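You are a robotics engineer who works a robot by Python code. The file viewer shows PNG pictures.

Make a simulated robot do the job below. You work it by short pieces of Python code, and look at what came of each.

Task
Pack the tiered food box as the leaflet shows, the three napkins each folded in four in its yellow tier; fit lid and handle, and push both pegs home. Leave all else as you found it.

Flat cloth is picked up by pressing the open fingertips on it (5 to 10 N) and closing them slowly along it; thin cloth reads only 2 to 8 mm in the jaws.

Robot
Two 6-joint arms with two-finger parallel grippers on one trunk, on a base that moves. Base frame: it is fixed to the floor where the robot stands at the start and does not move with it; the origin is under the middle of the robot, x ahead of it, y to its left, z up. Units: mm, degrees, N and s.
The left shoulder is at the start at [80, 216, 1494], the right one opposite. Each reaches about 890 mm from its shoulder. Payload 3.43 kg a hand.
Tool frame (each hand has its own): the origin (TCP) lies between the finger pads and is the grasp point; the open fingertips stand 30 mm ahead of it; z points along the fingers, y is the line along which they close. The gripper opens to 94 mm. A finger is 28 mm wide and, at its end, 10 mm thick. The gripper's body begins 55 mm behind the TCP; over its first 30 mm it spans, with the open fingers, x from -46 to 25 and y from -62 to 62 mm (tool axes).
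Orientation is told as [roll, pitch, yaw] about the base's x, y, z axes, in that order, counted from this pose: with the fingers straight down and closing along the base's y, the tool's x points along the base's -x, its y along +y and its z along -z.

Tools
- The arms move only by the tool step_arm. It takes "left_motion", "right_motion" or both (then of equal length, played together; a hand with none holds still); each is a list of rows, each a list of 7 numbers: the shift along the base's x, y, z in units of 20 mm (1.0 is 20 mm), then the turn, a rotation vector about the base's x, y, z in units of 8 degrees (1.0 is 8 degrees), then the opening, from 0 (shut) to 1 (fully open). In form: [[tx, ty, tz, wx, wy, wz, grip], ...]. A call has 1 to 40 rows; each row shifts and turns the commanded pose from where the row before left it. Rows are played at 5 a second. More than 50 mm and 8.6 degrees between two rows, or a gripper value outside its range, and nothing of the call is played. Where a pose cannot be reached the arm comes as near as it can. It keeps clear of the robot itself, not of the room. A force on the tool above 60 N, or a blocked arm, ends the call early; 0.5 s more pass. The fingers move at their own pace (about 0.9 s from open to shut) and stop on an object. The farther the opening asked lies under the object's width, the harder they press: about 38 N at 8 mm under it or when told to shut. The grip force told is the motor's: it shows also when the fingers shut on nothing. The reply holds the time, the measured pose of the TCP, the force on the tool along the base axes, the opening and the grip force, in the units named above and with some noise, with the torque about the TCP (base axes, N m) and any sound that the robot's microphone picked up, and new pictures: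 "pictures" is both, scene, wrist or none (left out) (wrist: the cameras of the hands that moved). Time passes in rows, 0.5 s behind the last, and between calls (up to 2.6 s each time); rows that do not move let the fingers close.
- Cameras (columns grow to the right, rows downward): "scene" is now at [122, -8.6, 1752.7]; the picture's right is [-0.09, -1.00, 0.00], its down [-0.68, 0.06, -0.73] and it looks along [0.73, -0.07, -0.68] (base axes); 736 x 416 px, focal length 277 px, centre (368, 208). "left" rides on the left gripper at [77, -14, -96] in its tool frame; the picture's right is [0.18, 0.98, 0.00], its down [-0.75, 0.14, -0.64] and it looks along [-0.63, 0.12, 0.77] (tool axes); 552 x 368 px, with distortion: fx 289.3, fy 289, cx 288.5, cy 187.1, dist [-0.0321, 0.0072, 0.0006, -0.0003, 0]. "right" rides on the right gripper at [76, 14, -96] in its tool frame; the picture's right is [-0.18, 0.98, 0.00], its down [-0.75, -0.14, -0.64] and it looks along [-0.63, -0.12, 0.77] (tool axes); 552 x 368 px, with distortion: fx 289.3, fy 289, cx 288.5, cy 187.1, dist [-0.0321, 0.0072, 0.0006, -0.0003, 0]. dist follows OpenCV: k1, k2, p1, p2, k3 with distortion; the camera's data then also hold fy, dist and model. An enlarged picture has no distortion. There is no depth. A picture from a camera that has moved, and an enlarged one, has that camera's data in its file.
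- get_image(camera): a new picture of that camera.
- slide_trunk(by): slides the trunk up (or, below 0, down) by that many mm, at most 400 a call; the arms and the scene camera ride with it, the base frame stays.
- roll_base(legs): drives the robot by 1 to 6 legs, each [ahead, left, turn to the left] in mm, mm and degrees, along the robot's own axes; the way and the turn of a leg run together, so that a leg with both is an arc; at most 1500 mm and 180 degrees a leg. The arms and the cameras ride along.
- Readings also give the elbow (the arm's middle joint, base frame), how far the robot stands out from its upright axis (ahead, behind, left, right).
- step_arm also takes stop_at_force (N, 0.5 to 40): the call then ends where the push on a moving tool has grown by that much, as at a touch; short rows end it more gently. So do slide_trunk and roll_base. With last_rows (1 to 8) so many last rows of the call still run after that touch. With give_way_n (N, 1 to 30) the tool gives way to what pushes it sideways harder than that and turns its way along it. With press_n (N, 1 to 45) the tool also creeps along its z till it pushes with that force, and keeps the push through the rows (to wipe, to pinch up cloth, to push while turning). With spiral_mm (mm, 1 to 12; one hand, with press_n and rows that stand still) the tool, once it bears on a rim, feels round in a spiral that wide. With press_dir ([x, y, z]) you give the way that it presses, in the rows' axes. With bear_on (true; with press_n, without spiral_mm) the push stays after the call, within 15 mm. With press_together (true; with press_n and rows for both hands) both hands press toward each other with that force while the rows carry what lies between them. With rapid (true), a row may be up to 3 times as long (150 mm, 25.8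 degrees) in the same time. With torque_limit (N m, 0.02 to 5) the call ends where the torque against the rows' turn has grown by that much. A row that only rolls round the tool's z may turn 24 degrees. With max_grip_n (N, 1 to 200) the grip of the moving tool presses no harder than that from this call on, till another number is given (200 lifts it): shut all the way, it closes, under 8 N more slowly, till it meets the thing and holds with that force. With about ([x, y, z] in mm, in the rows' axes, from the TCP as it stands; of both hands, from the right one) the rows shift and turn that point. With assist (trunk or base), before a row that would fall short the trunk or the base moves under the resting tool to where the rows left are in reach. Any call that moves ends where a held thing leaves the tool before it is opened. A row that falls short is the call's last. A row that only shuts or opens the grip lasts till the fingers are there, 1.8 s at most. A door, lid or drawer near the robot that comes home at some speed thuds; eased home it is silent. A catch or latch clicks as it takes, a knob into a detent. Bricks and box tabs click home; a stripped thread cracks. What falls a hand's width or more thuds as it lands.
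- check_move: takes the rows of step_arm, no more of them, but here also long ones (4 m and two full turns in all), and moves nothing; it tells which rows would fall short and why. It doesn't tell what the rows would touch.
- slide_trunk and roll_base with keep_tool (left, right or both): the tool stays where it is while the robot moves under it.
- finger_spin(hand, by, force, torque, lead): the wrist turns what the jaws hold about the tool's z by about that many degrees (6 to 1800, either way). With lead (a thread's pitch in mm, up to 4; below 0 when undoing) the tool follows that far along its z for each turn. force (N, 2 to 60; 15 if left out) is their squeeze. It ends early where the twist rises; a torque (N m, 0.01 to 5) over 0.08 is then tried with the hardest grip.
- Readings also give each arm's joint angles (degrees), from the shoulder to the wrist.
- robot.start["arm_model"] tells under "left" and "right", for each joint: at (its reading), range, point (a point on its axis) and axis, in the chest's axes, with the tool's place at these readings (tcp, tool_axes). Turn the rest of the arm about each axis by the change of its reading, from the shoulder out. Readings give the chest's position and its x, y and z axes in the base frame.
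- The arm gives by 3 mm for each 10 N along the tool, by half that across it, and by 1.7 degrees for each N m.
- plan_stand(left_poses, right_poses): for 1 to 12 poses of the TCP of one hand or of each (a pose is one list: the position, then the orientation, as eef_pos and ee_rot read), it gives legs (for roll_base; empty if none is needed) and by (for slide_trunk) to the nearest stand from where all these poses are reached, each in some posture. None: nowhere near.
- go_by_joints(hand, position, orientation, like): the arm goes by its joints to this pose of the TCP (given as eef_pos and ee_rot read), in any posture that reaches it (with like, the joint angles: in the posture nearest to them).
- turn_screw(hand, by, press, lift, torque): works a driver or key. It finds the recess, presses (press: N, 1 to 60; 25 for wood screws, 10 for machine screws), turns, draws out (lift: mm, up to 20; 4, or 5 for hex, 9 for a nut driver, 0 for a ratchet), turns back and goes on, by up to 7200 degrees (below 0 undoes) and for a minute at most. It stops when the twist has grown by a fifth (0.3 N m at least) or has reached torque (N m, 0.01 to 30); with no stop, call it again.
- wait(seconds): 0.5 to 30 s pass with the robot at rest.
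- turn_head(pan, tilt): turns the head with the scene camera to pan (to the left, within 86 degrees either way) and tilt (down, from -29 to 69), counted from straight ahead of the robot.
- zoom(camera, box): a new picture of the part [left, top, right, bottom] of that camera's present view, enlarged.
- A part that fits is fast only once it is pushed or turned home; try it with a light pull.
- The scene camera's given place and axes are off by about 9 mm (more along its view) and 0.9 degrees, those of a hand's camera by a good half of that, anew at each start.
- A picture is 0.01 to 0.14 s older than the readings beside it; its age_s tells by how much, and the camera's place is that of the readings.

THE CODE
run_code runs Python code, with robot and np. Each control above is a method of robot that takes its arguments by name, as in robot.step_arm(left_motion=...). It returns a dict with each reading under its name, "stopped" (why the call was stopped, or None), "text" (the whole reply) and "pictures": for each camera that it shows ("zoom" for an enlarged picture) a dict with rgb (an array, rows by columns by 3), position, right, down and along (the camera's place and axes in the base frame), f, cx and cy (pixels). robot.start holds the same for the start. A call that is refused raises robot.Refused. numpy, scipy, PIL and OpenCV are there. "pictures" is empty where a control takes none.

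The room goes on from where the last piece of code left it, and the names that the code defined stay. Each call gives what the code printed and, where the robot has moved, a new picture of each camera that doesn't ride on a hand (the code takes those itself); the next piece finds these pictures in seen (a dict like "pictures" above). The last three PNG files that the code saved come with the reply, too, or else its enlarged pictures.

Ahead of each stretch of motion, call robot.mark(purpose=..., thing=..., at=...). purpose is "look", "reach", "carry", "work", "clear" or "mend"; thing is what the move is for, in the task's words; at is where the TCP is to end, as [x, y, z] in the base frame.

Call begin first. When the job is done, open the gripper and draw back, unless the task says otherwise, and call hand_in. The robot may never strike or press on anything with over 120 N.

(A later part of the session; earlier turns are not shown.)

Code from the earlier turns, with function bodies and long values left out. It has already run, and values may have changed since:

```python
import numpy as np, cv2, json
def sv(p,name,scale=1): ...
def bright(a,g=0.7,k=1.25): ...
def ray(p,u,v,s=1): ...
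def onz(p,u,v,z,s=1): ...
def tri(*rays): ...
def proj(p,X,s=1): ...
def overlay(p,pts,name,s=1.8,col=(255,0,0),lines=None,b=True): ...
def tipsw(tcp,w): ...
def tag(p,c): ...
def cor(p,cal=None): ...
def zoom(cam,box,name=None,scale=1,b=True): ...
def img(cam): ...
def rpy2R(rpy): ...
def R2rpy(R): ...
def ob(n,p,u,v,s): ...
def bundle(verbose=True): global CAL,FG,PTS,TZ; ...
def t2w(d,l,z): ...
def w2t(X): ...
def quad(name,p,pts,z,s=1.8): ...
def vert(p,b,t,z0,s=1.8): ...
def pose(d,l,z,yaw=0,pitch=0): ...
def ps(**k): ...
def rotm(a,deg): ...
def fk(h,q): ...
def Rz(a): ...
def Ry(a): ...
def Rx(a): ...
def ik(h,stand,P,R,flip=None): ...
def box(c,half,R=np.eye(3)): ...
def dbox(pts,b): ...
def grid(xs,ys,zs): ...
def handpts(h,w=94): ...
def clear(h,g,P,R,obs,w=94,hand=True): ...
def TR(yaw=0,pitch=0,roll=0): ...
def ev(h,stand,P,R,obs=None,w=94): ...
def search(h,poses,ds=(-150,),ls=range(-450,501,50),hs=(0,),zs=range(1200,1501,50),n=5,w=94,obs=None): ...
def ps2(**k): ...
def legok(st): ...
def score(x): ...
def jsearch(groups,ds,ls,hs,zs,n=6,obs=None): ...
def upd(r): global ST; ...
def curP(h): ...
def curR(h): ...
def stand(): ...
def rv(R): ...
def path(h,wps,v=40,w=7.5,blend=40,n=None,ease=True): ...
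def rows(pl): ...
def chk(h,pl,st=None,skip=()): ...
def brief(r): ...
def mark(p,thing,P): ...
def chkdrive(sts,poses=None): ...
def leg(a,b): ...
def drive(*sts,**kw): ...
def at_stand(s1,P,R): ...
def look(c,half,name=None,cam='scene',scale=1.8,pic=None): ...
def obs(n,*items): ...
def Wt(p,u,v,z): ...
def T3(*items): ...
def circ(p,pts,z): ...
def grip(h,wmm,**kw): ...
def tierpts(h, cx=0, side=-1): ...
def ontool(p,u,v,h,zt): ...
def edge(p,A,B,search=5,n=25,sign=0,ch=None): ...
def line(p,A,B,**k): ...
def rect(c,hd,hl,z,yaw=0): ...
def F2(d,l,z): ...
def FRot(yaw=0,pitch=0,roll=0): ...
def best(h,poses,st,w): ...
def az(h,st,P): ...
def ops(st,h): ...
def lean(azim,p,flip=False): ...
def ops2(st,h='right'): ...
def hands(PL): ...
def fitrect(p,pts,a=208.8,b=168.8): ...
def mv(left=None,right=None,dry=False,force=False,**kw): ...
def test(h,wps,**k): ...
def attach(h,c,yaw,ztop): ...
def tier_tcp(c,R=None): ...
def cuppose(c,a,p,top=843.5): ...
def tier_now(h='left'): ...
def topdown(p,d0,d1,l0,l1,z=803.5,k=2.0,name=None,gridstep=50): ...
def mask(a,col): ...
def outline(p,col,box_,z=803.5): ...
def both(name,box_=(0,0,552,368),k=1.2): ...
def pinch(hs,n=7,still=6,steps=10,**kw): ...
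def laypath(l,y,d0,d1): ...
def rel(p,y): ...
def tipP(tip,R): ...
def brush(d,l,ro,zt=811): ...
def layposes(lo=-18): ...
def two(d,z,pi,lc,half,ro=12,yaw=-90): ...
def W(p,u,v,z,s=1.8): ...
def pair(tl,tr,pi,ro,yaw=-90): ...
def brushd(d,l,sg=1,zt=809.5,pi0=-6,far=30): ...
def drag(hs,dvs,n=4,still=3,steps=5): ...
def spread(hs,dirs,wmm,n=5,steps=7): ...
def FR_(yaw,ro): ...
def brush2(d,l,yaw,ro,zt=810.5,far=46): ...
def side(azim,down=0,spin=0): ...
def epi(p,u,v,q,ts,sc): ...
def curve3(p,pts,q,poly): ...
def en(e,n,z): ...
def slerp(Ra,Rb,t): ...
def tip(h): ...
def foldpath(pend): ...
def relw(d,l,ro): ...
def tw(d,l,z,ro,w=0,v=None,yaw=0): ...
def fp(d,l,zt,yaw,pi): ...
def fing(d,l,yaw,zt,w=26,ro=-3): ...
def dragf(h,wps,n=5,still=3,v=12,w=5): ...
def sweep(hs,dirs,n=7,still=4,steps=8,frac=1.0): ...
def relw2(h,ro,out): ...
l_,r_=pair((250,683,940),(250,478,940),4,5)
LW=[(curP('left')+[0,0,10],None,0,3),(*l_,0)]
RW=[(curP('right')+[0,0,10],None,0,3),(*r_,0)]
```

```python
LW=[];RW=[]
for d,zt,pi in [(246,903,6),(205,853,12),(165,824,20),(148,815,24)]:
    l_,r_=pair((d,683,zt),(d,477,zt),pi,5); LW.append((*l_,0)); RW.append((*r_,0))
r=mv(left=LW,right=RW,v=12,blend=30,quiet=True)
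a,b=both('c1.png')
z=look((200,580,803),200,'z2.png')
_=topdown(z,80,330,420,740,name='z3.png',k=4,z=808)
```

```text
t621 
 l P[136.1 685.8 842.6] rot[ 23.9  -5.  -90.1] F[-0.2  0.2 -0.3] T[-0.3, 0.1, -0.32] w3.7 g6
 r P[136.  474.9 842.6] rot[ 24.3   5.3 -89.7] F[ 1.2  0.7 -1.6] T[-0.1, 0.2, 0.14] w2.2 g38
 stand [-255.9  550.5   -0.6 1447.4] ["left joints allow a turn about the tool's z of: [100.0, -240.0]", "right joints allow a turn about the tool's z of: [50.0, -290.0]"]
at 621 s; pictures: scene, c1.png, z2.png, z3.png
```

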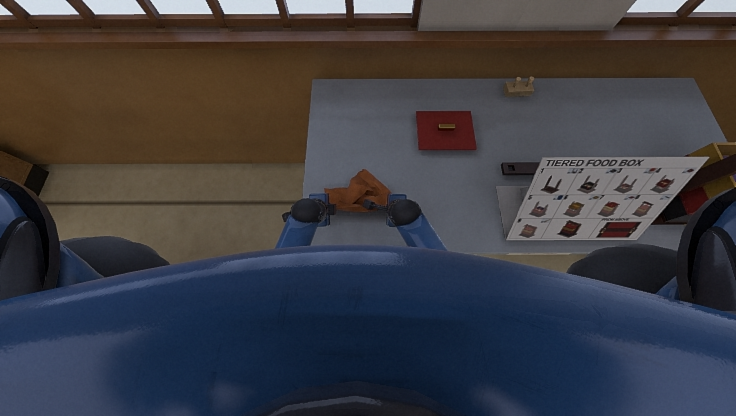

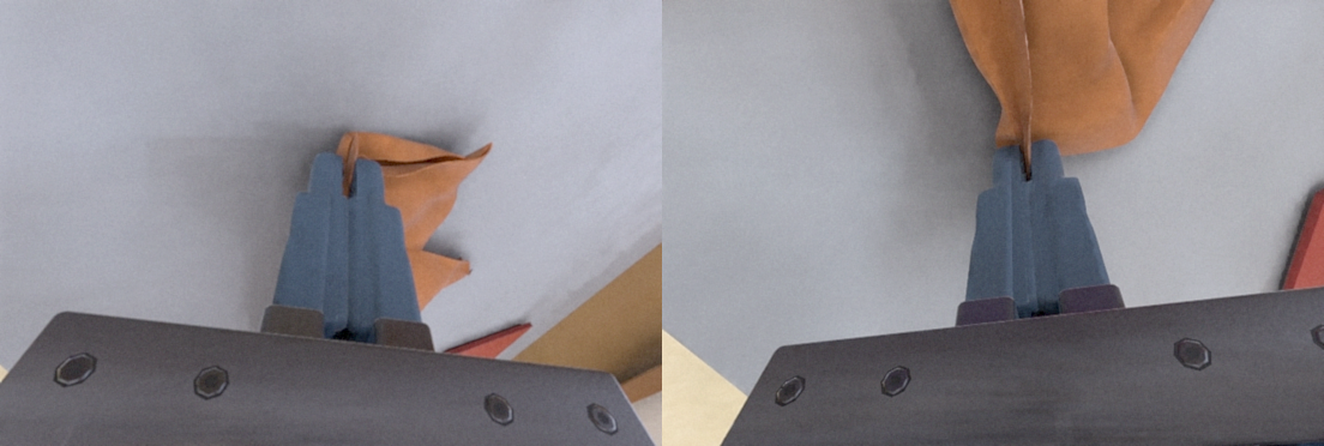

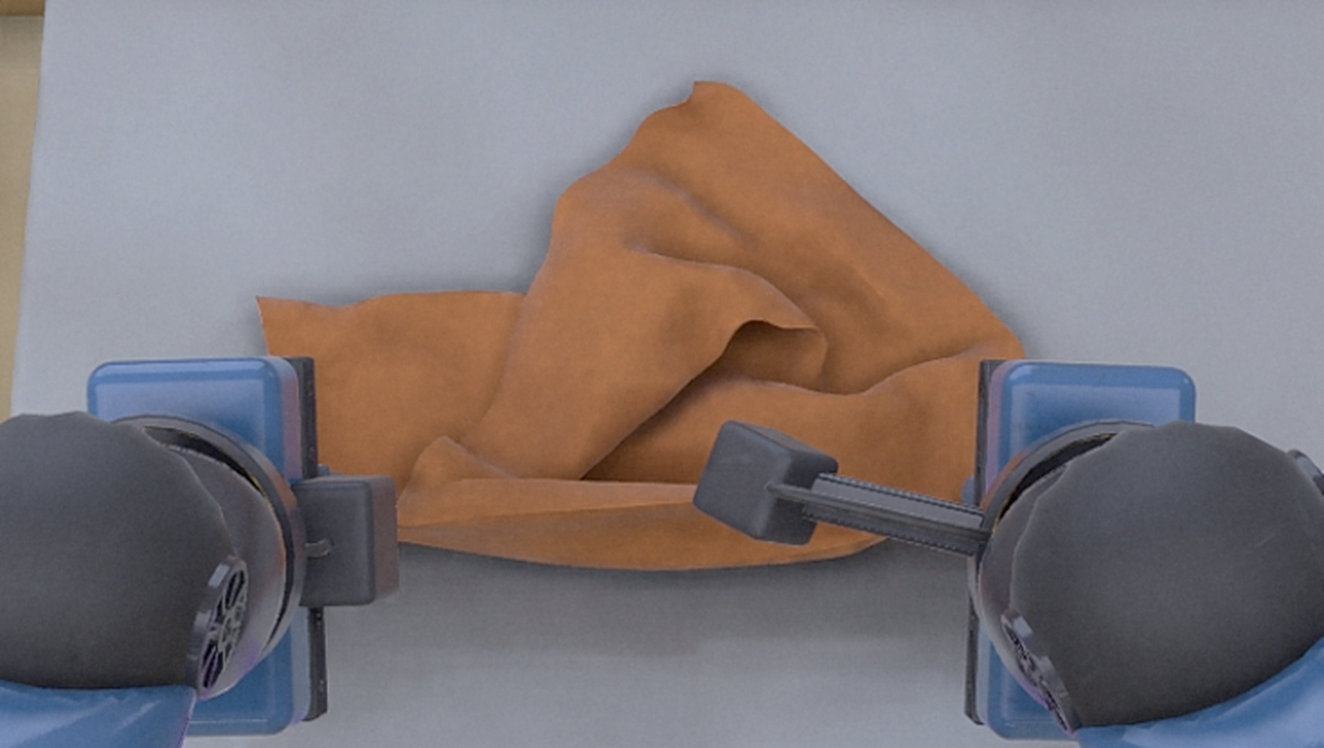

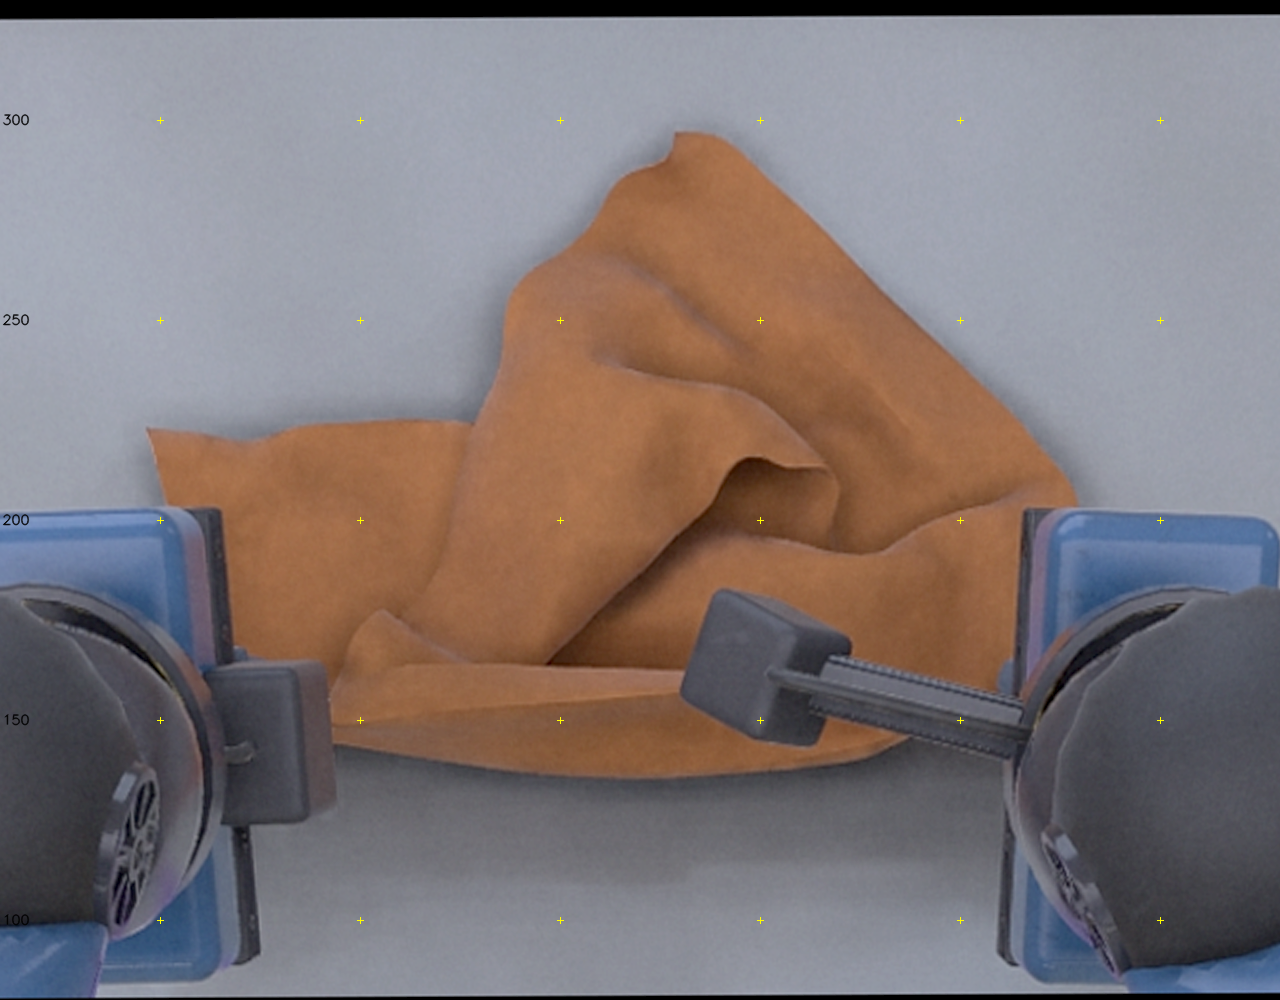

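```python
z3=look((240,570,810),100,'z1.png')
b2=zoom('right',[260,0,500,160],'z2.png',2.4)
a2=zoom('left',[250,80,460,280],'z3.png',2.4)
```

```text
at 621 s; pictures: z1.png, z2.png, z3.png
```

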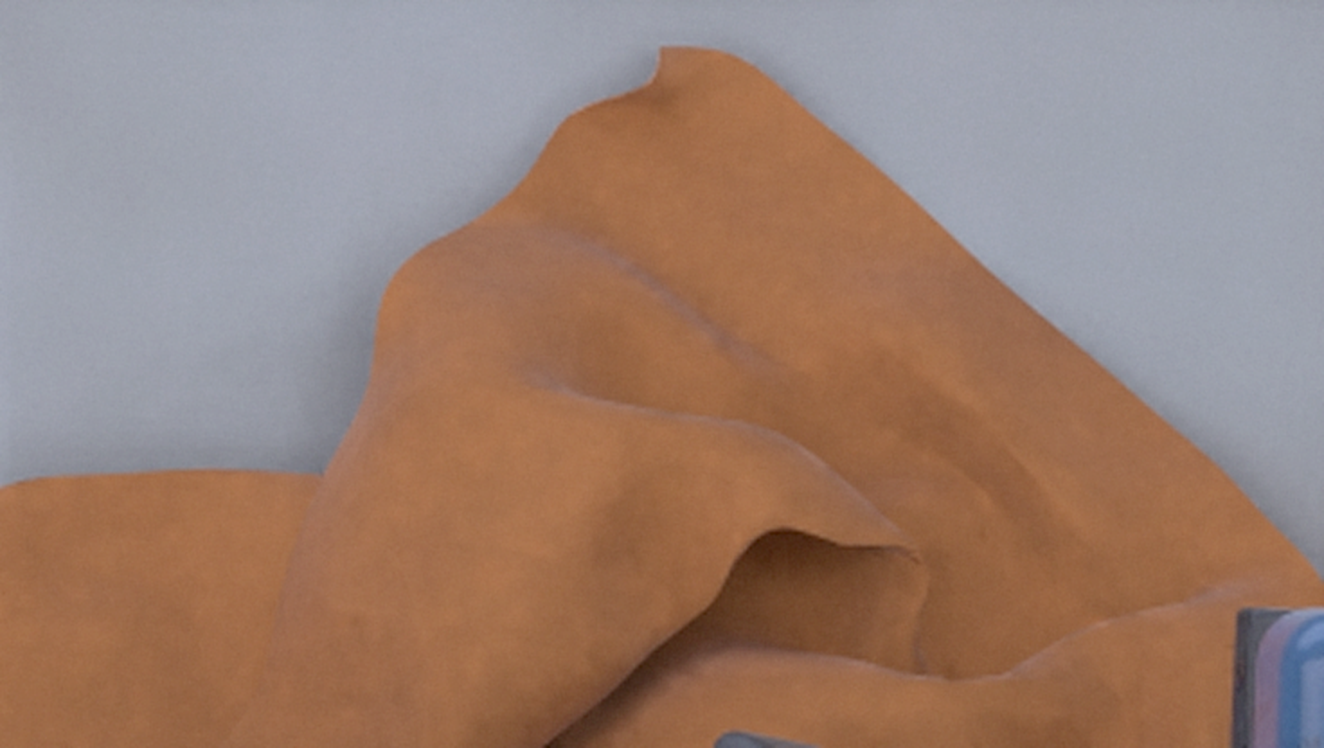

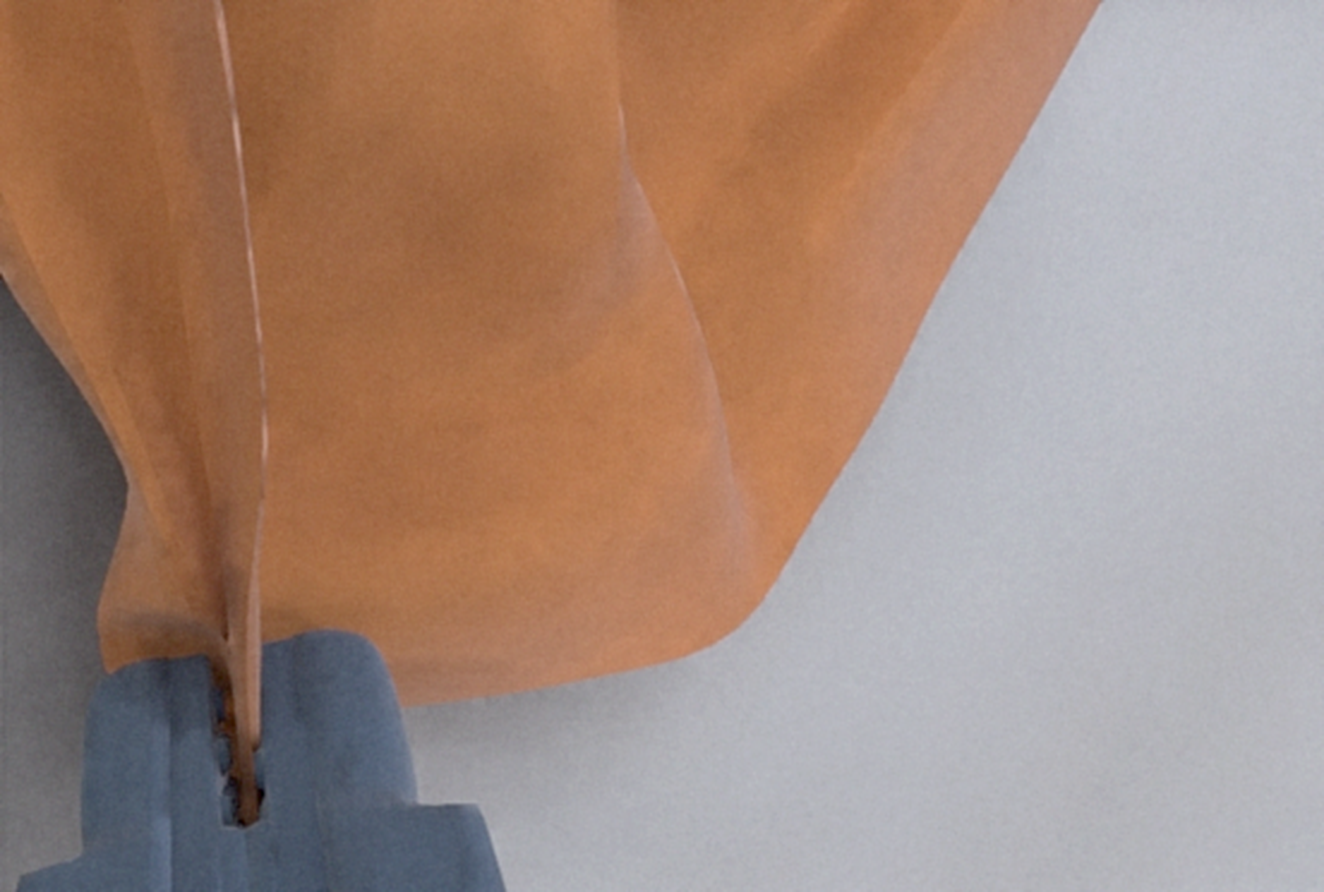

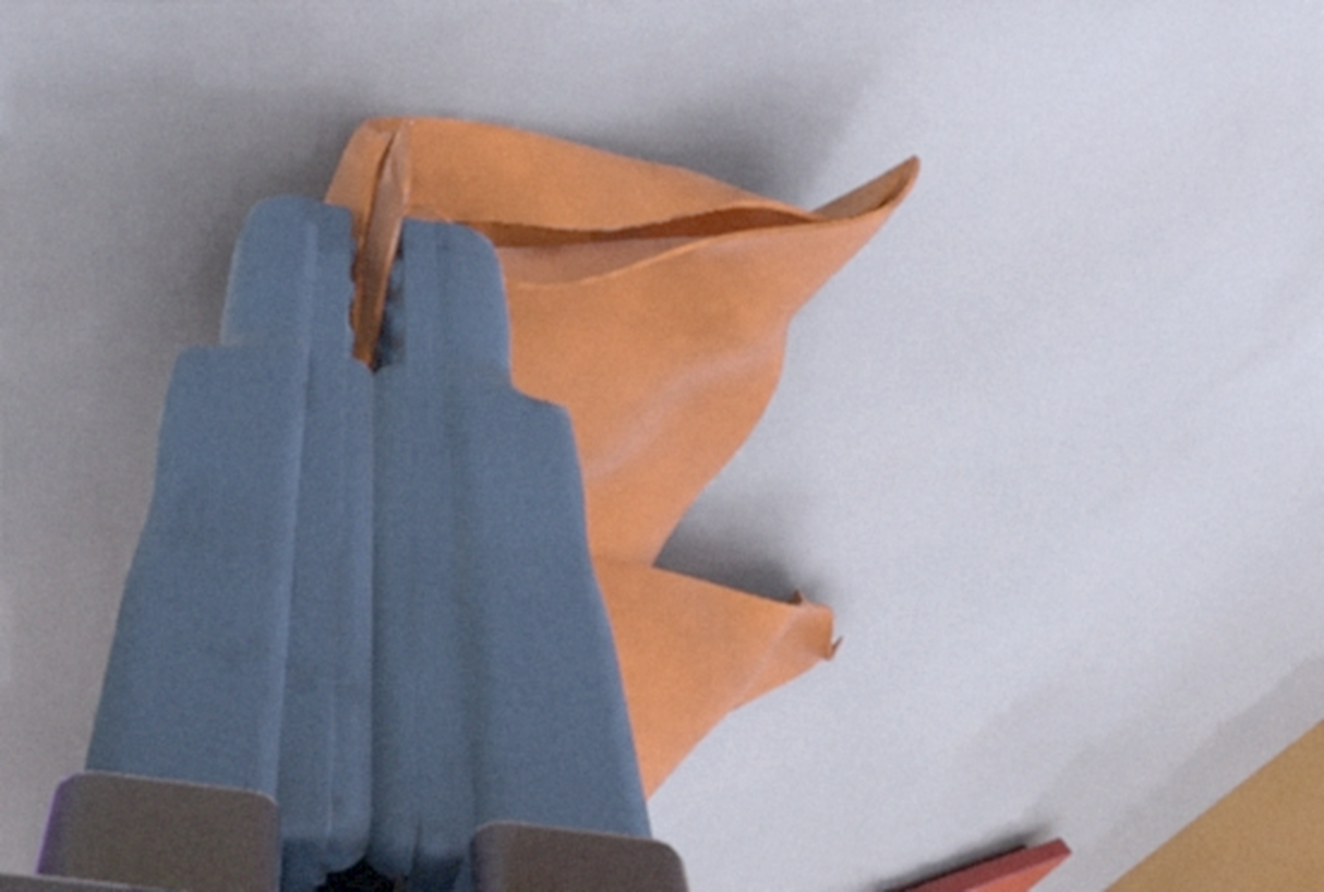

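```python
R=curR('left'); P=curP('left')
mark('mend','orange napkin',P+[0,27,-4])
r=mv(left=[(P+[0,0,-4],R,0,4),(P+[0,1,-4],R,9,1),(P+[0,27,-4],R,9,6)],blend=0,quiet=True)
a2=zoom('left',[220,70,430,210],'z1.png',2.4)
z=look((170,660,815),100,'z2.png')
```

```text
t623 
 l P[136.1 712.8 838. ] rot[ 23.9  -5.1 -90.1] F[-1.   1.  -1.5] T[-0.35, -0.14, -0.18] w9.2 g0
 r P[135.8 474.7 842.5] rot[ 24.3   5.3 -89.7] F[ 1.2  0.7 -1.7] T[-0.08, 0.2, 0.13] w2.2 g38
 stand [-256.   550.5   -0.6 1447.4] ["left joints allow a turn about the tool's z of: [90.0, -250.0]"]
at 623 s; pictures: scene, z1.png, z2.png
```

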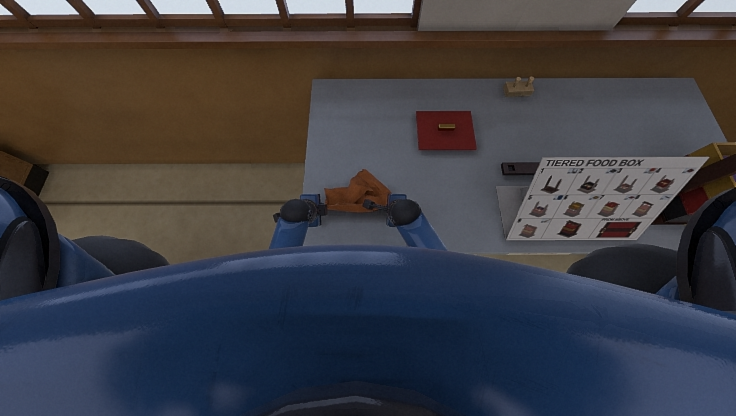

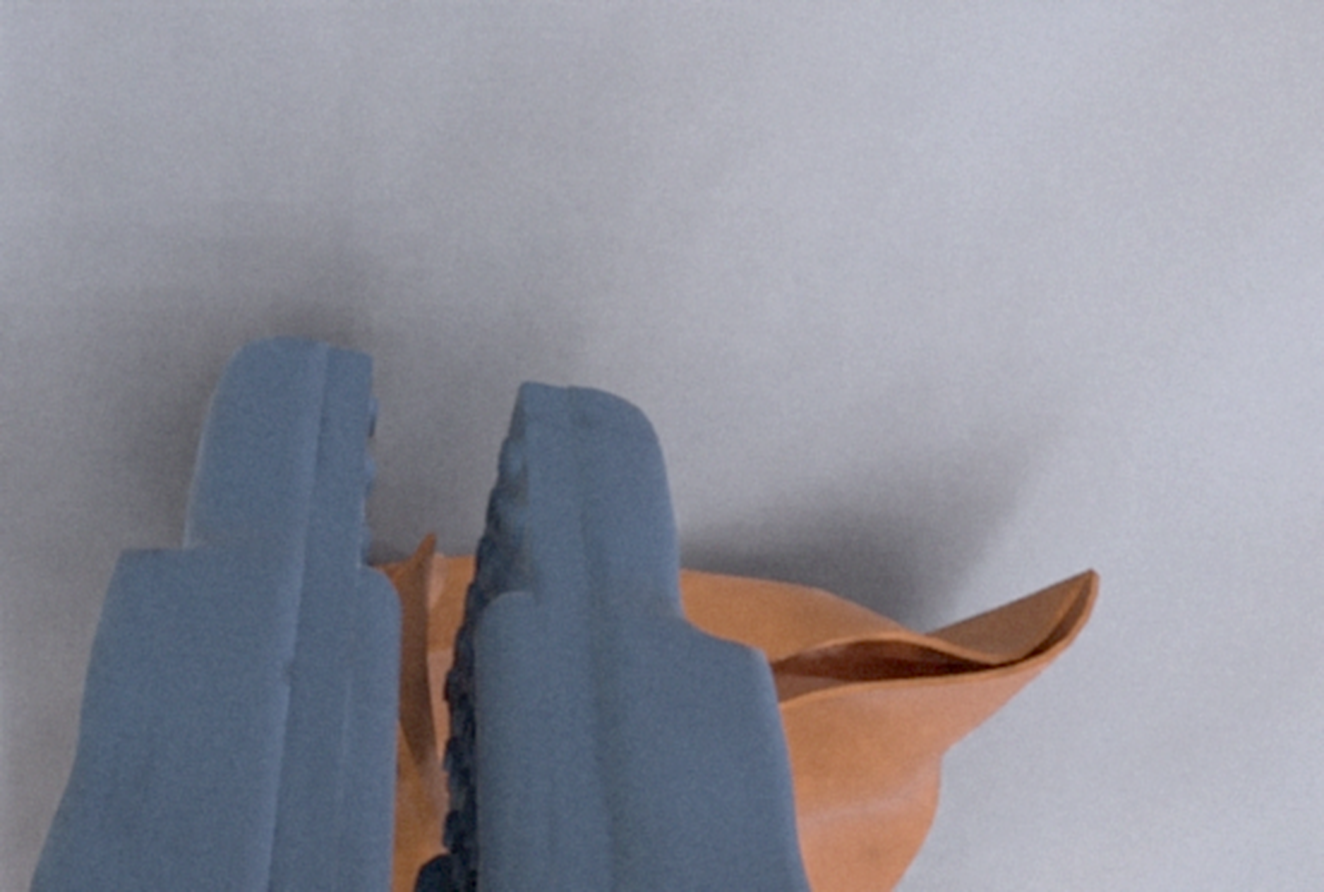

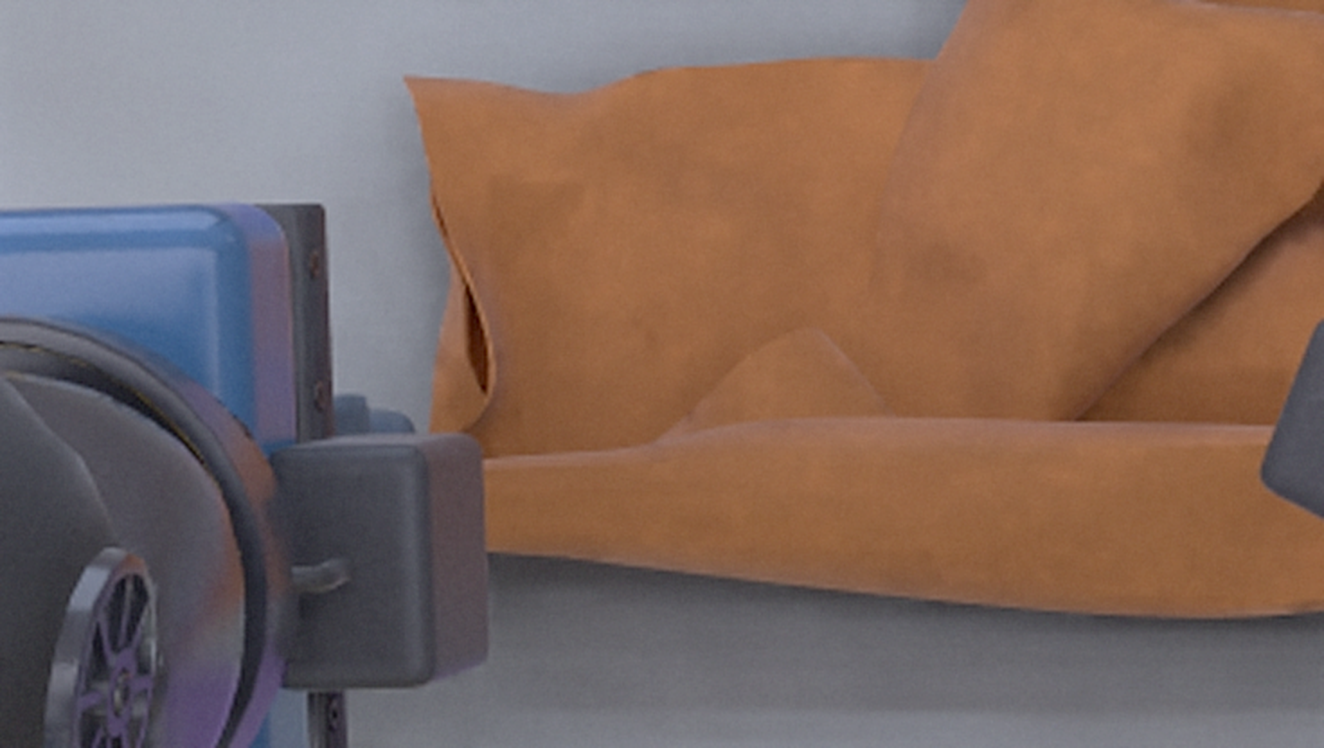

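```python
r=grip('left',0,max_grip_n=200)
print(tip('left'),tip('right'))
a2=zoom('left',[220,70,430,210],'z1.png',2.4)
```

```text
t628 
 l P[136.3 712.8 837.9] rot[ 23.9  -5.1 -90.1] F[-1.  -0.6  0.1] T[-0.16, -0.06, -0.06] w2.6 g16
 r P[135.9 474.8 842.5] rot[ 24.3   5.3 -89.7] F[ 1.1  0.7 -1.6] T[-0.09, 0.18, 0.14] w2.2 g38
 stand [-255.9  550.5   -0.6 1447.4] ["left joints allow a turn about the tool's z of: [90.0, -250.0]"]
[148.5 710.3 810.6] [148.2 477.4 815.3]
at 628 s; pictures: scene, z1.png
```

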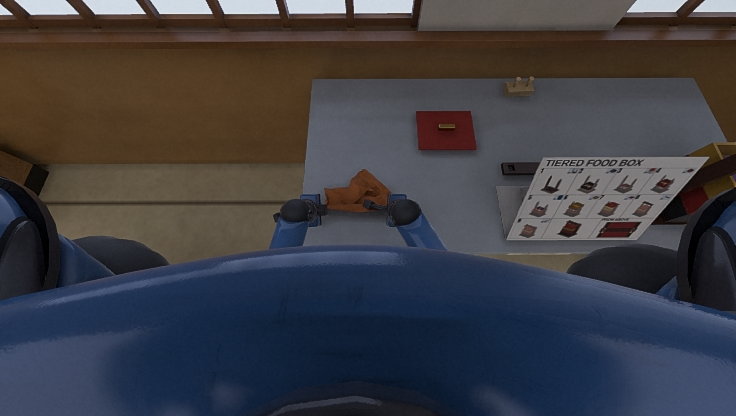

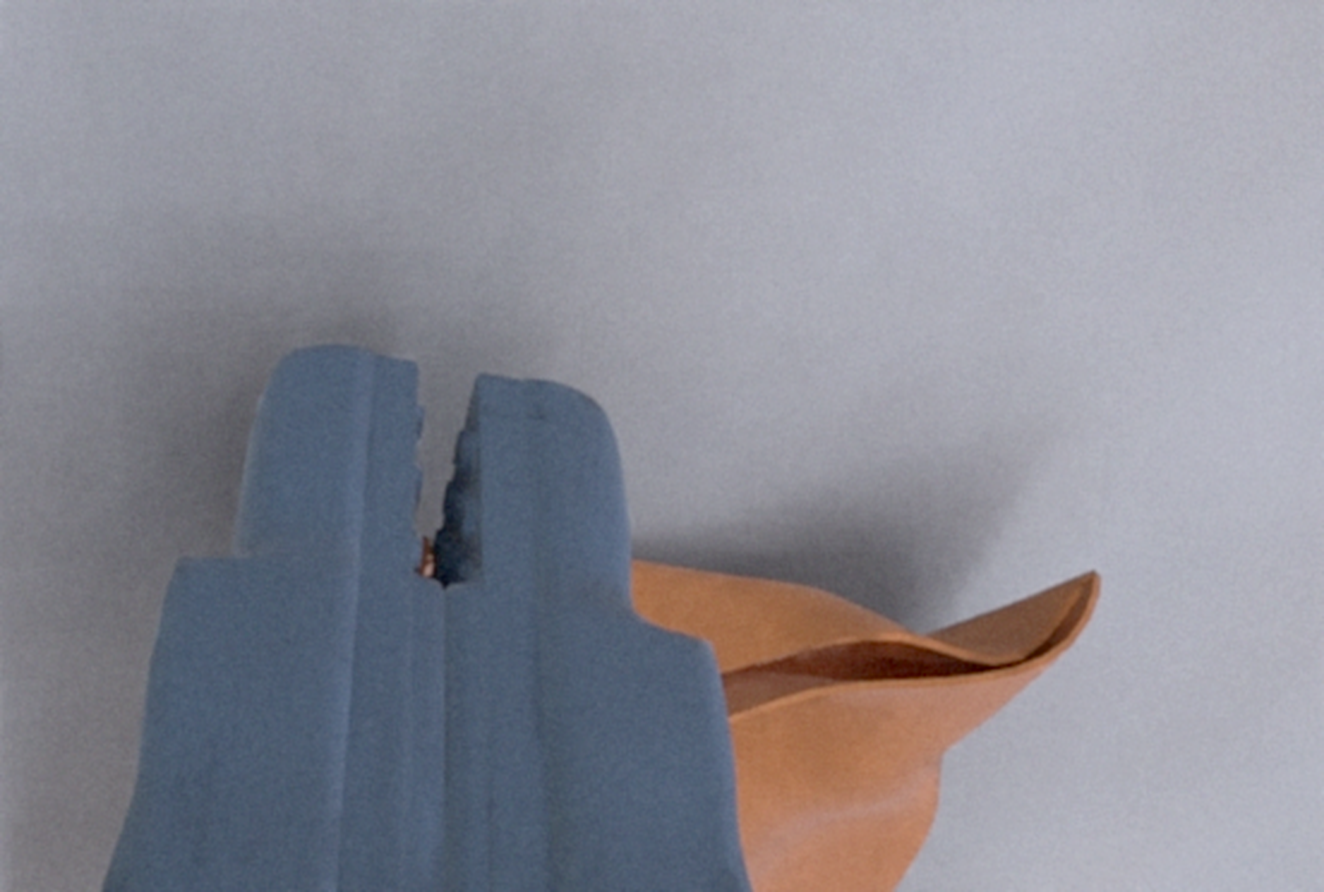

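```python
l1,r1=pair((190,707,880),(190,478,884),16,5)
l_,r_=pair((270,700,1070),(270,472,1074),20,5)
LW=[(curP('left')+[2,-2,10],None,0,4),(*l1,0),(*l_,0)]
RW=[(curP('right')+[2,0,10],None,0,4),(*r1,0),(*r_,0)]
r=mv(left=LW,right=RW,v=20,quiet=True,hold=2)
a,b=both('c1.png')
z=look((270,585,980),230,'z2.png')
```

```text
t632 
 l P[ 259.3  702.1 1097.9] rot[ 20.2  -5.  -90. ] F[ 0.8  1.5 -1.8] T[-0.33, 0.31, -0.38] w2.6 g16
 r P[ 259.8  468.6 1102.7] rot[ 19.9   5.  -90.2] F[-0.9 -0.  -1.9] T[-0.09, -0.15, -0.15] w2.2 g38
 stand [-255.8  550.4   -0.6 1447.4] ["left joints allow a turn about the tool's z of: [90.0, -250.0]", "right joints allow a turn about the tool's z of: [60.0, -280.0]"]
at 633 s; pictures: scene, c1.png, z2.png
```

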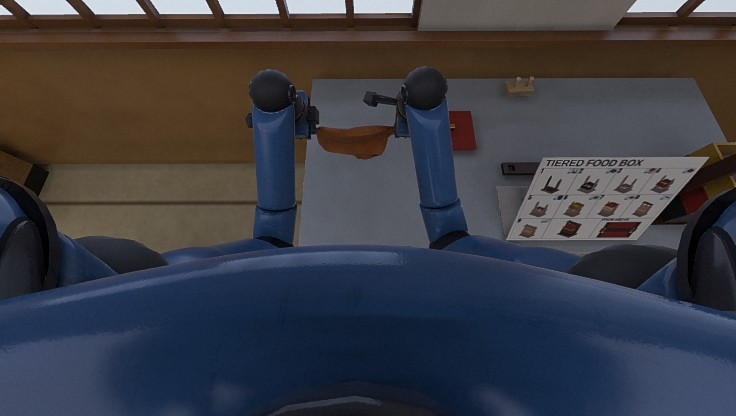

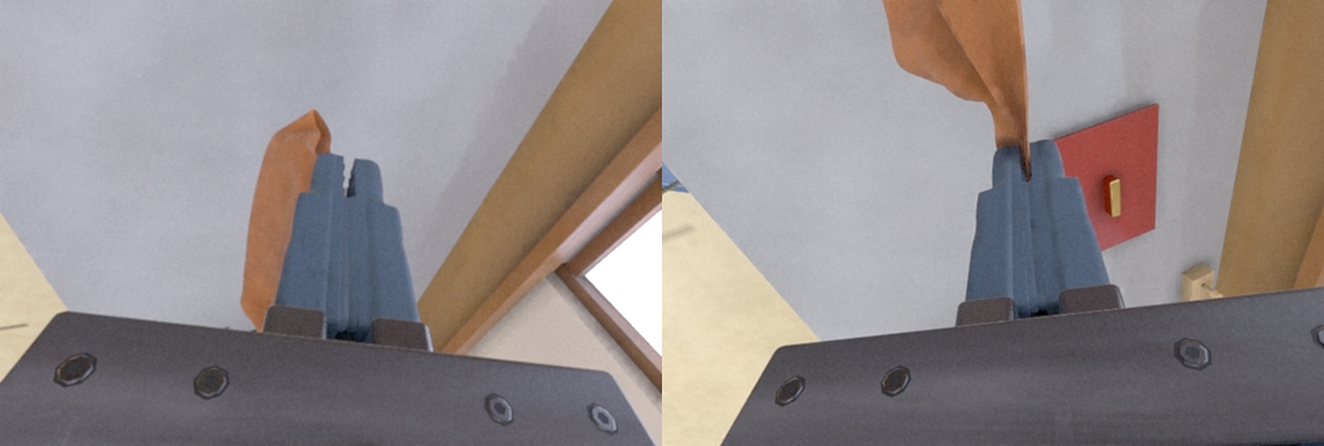

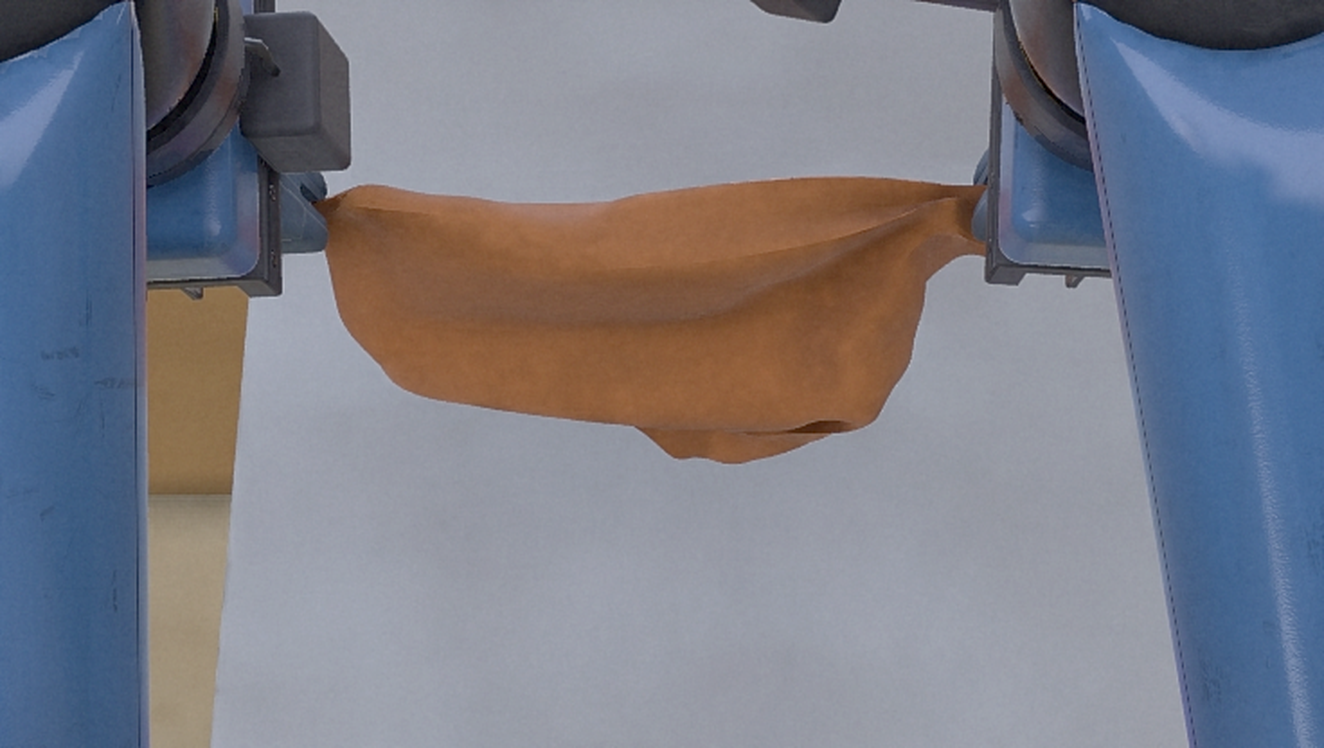

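```python
mark('mend','orange napkin',(264,528,972))
r=upd(robot.slide_trunk(by=48)); brief(r)
def swing(tlf,Rlf,trf,Rrf,n=6):
    tl0,tr0=tip('left'),tip('right'); Rl0,Rr0=curR('left'),curR('right'); tlf=np.array(tlf,float); trf=np.array(trf,float)
    u0=tl0-tr0; n0=np.linalg.norm(u0); u0/=n0; u1=tlf-trf; n1=np.linalg.norm(u1); u1/=n1; om=np.arccos(u0@u1); LW=[];RW=[]
    for t in np.linspace(0,1,n+1)[1:]:
        u=(np.sin((1-t)*om)*u0+np.sin(t*om)*u1)/np.sin(om); tr_=tr0+(trf-tr0)*t; tl_=tr_+u*(n0+(n1-n0)*t)
        a_=slerp(Rl0,Rlf,t); b_=slerp(Rr0,Rrf,t); LW.append((tipP(tl_,a_),a_,None)); RW.append((tipP(tr_,b_),b_,None))
    return LW,RW
LW,RW=swing((268,505,962),side(-84,14,180),(300,490,1160),Rz(80)@TR(-90,38,-4))
PL=mv(left=LW,right=RW,dry=True,v=22,w=5); print(hands(PL))
r=mv(left=LW,right=RW,v=22,w=5,quiet=True)
a,b=both('c1.png')
z=look((270,500,1020),200,'z2.png')
```

```text
t635 
 l P[ 259.5  701.6 1145.8] rot[ 20.1  -5.  -90. ] F[-0.2  0.1 -0.8] T[0.02, 0.04, -0.26] w2.6 g16
 r P[ 259.9  468.8 1149.5] rot[ 19.8   5.  -90.2] F[-1.1 -0.2 -2.5] T[-0.08, -0.2, 0.05] w2.2 g38
 stand [-255.5  550.4   -0.6 1495.8] 
left rows 18 clear (90, 'table', 18) margin 3 D 635 qend [-4.0, 15.0, 0.0, 56.0, 80.0, -76.0, -106.0]
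right rows 18 clear (241, 'leaf', 18) margin 3 D 466 qend [-3.0, 22.0, 0.0, 107.0, 39.0, -111.0, 31.0]
every row is in reach
(102, 0)
t639 
 l P[264.6 534.4 970.1] rot[  0.7 -76.  -84.7] F[-0.  -0.5 -1.9] T[-0.52, -0.27, -0.07] w2.6 g16
 r P[ 295.   471.8 1184.4] rot[ 37.9  -4.1 -10. ] F[-3.1  0.8 -2.4] T[-0.13, -0.4, -0.45] w1.9 g39
 stand [-255.9  550.6   -0.6 1495.8] ["left joints allow a turn about the tool's z of: [60.0, -270.0]", "right joints allow a turn about the tool's z of: [140.0, -200.0]"]
at 641 s; pictures: scene, c1.png, z2.png
```

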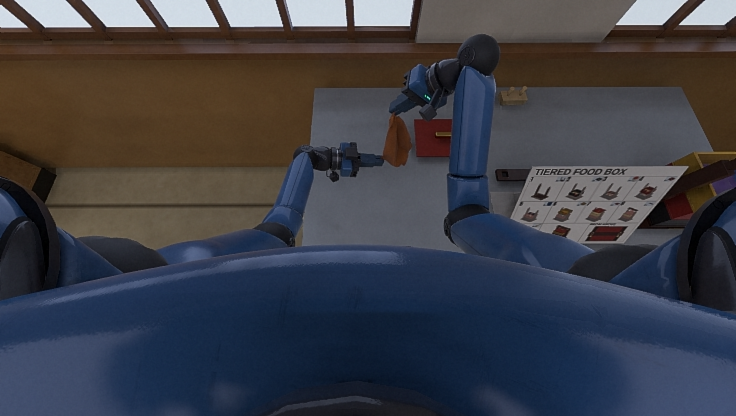

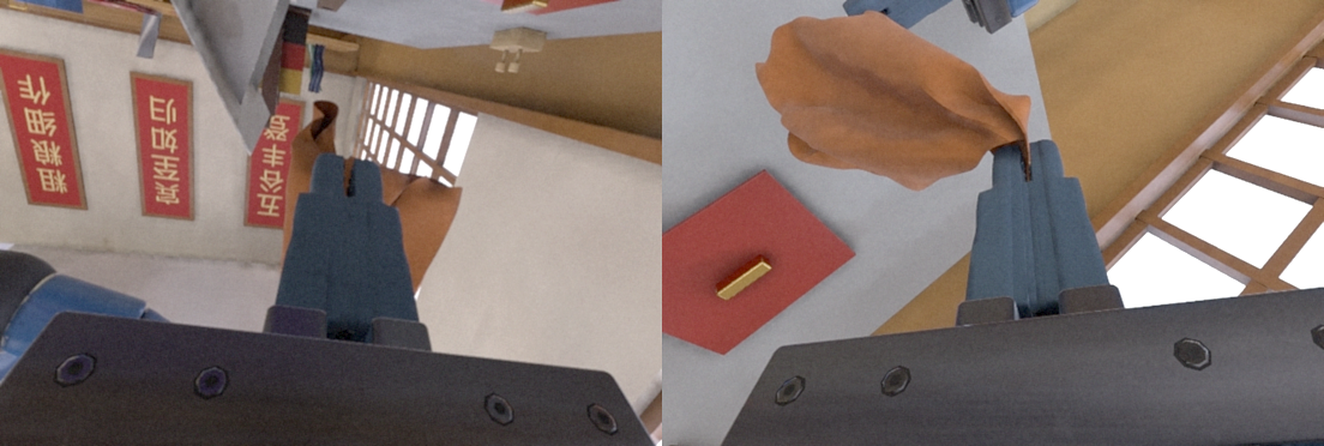

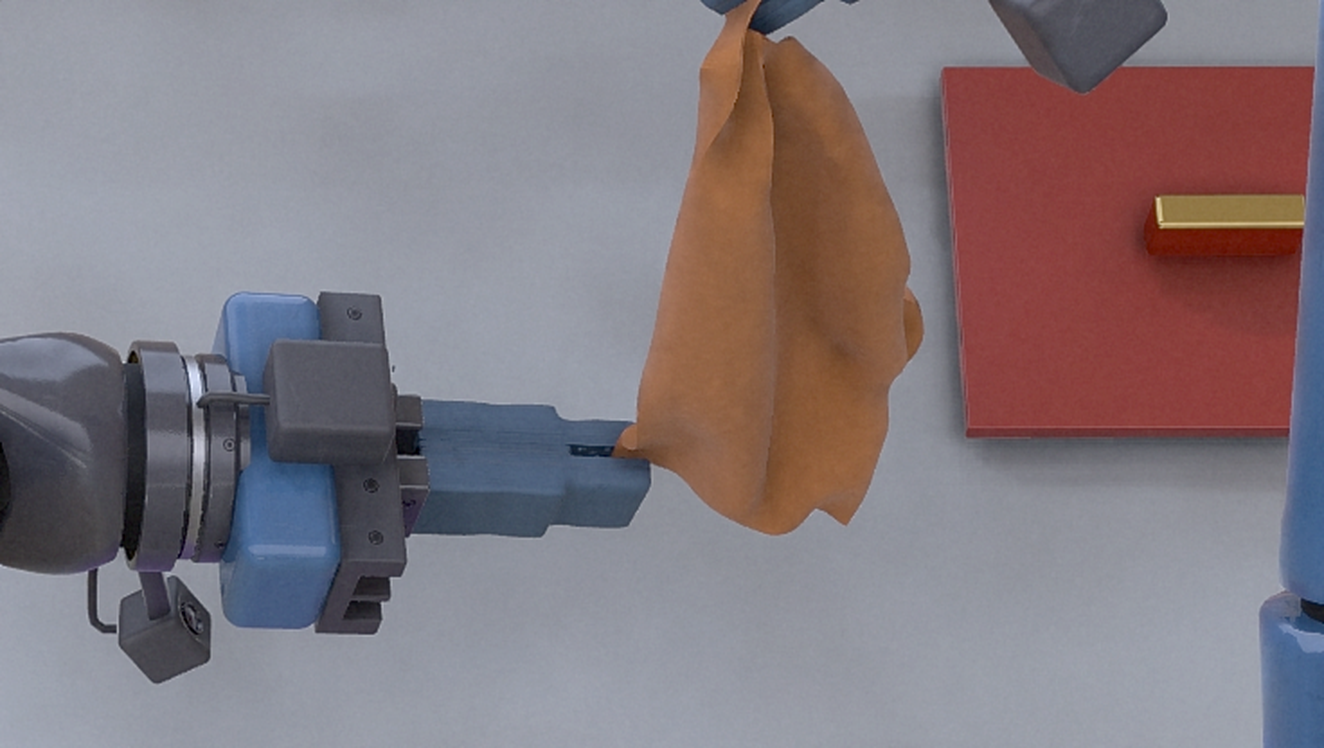

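```python
r=mv(left=[(curP('left'),curR('left'),30)],hold=4,quiet=True)
a,b=both('c1.png')
z=look((270,490,1020),200,'z2.png')
```

```text
t643 
 l P[264.5 534.2 969.6] rot[  0.5 -76.  -84.5] F[-1.9  0.5 -1.8] T[-0.54, -0.32, 0.13] w30.0 g0
 r P[ 295.2  471.7 1184.3] rot[ 37.9  -4.1 -10. ] F[-3.1  0.8 -2.4] T[-0.13, -0.4, -0.43] w1.9 g38
 stand [-255.7  550.5   -0.6 1495.8] ["left joints allow a turn about the tool's z of: [60.0, -270.0]"]
at 644 s; pictures: scene, c1.png, z2.png
```

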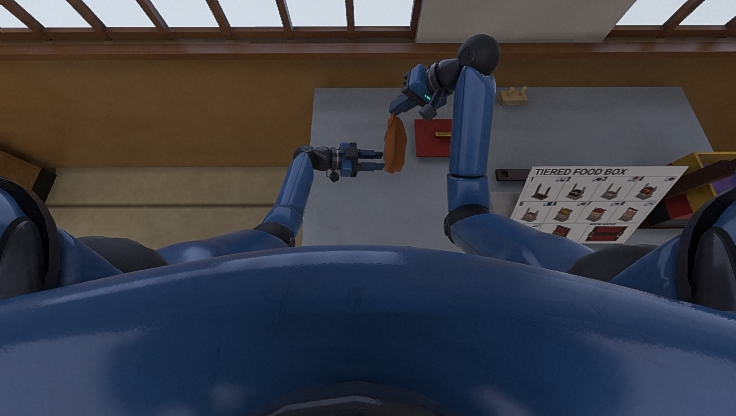

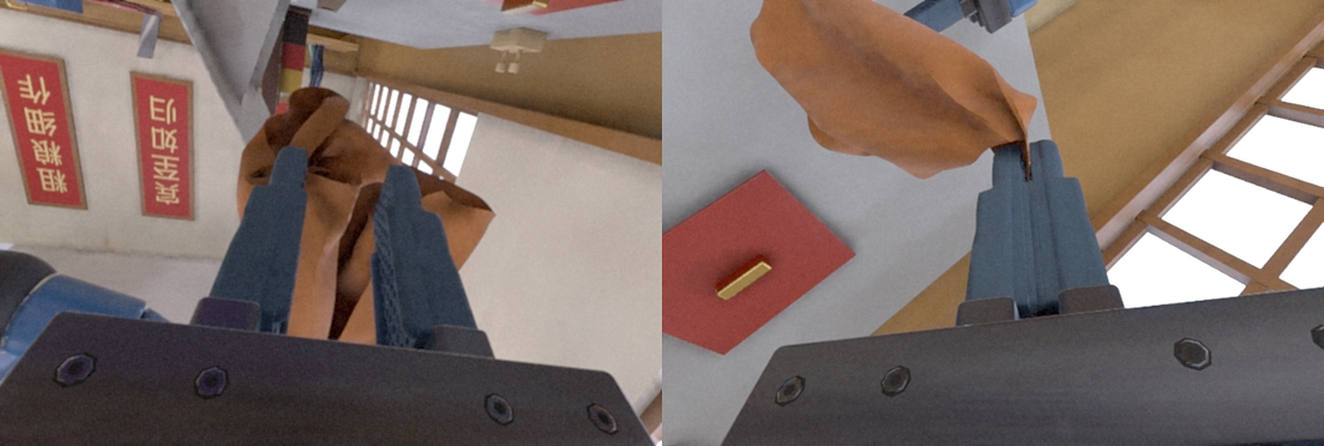

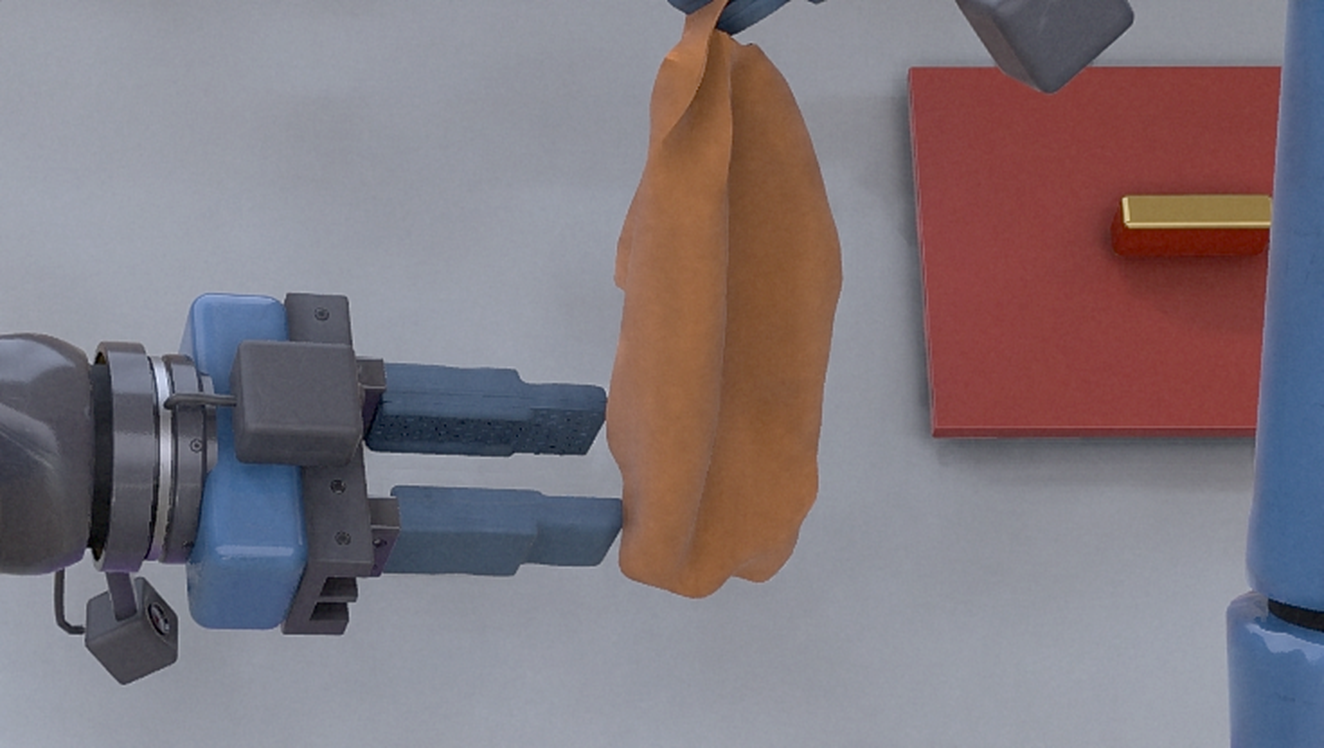

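```python
a2=zoom('left',[170,50,440,290],'z1.png',2.4)
b2=zoom('right',[60,0,340,190],'z2.png',2.4)
z3=look((290,480,1110),70,'z3.png')
```

```text
at 644 s; pictures: z1.png, z2.png, z3.png
```

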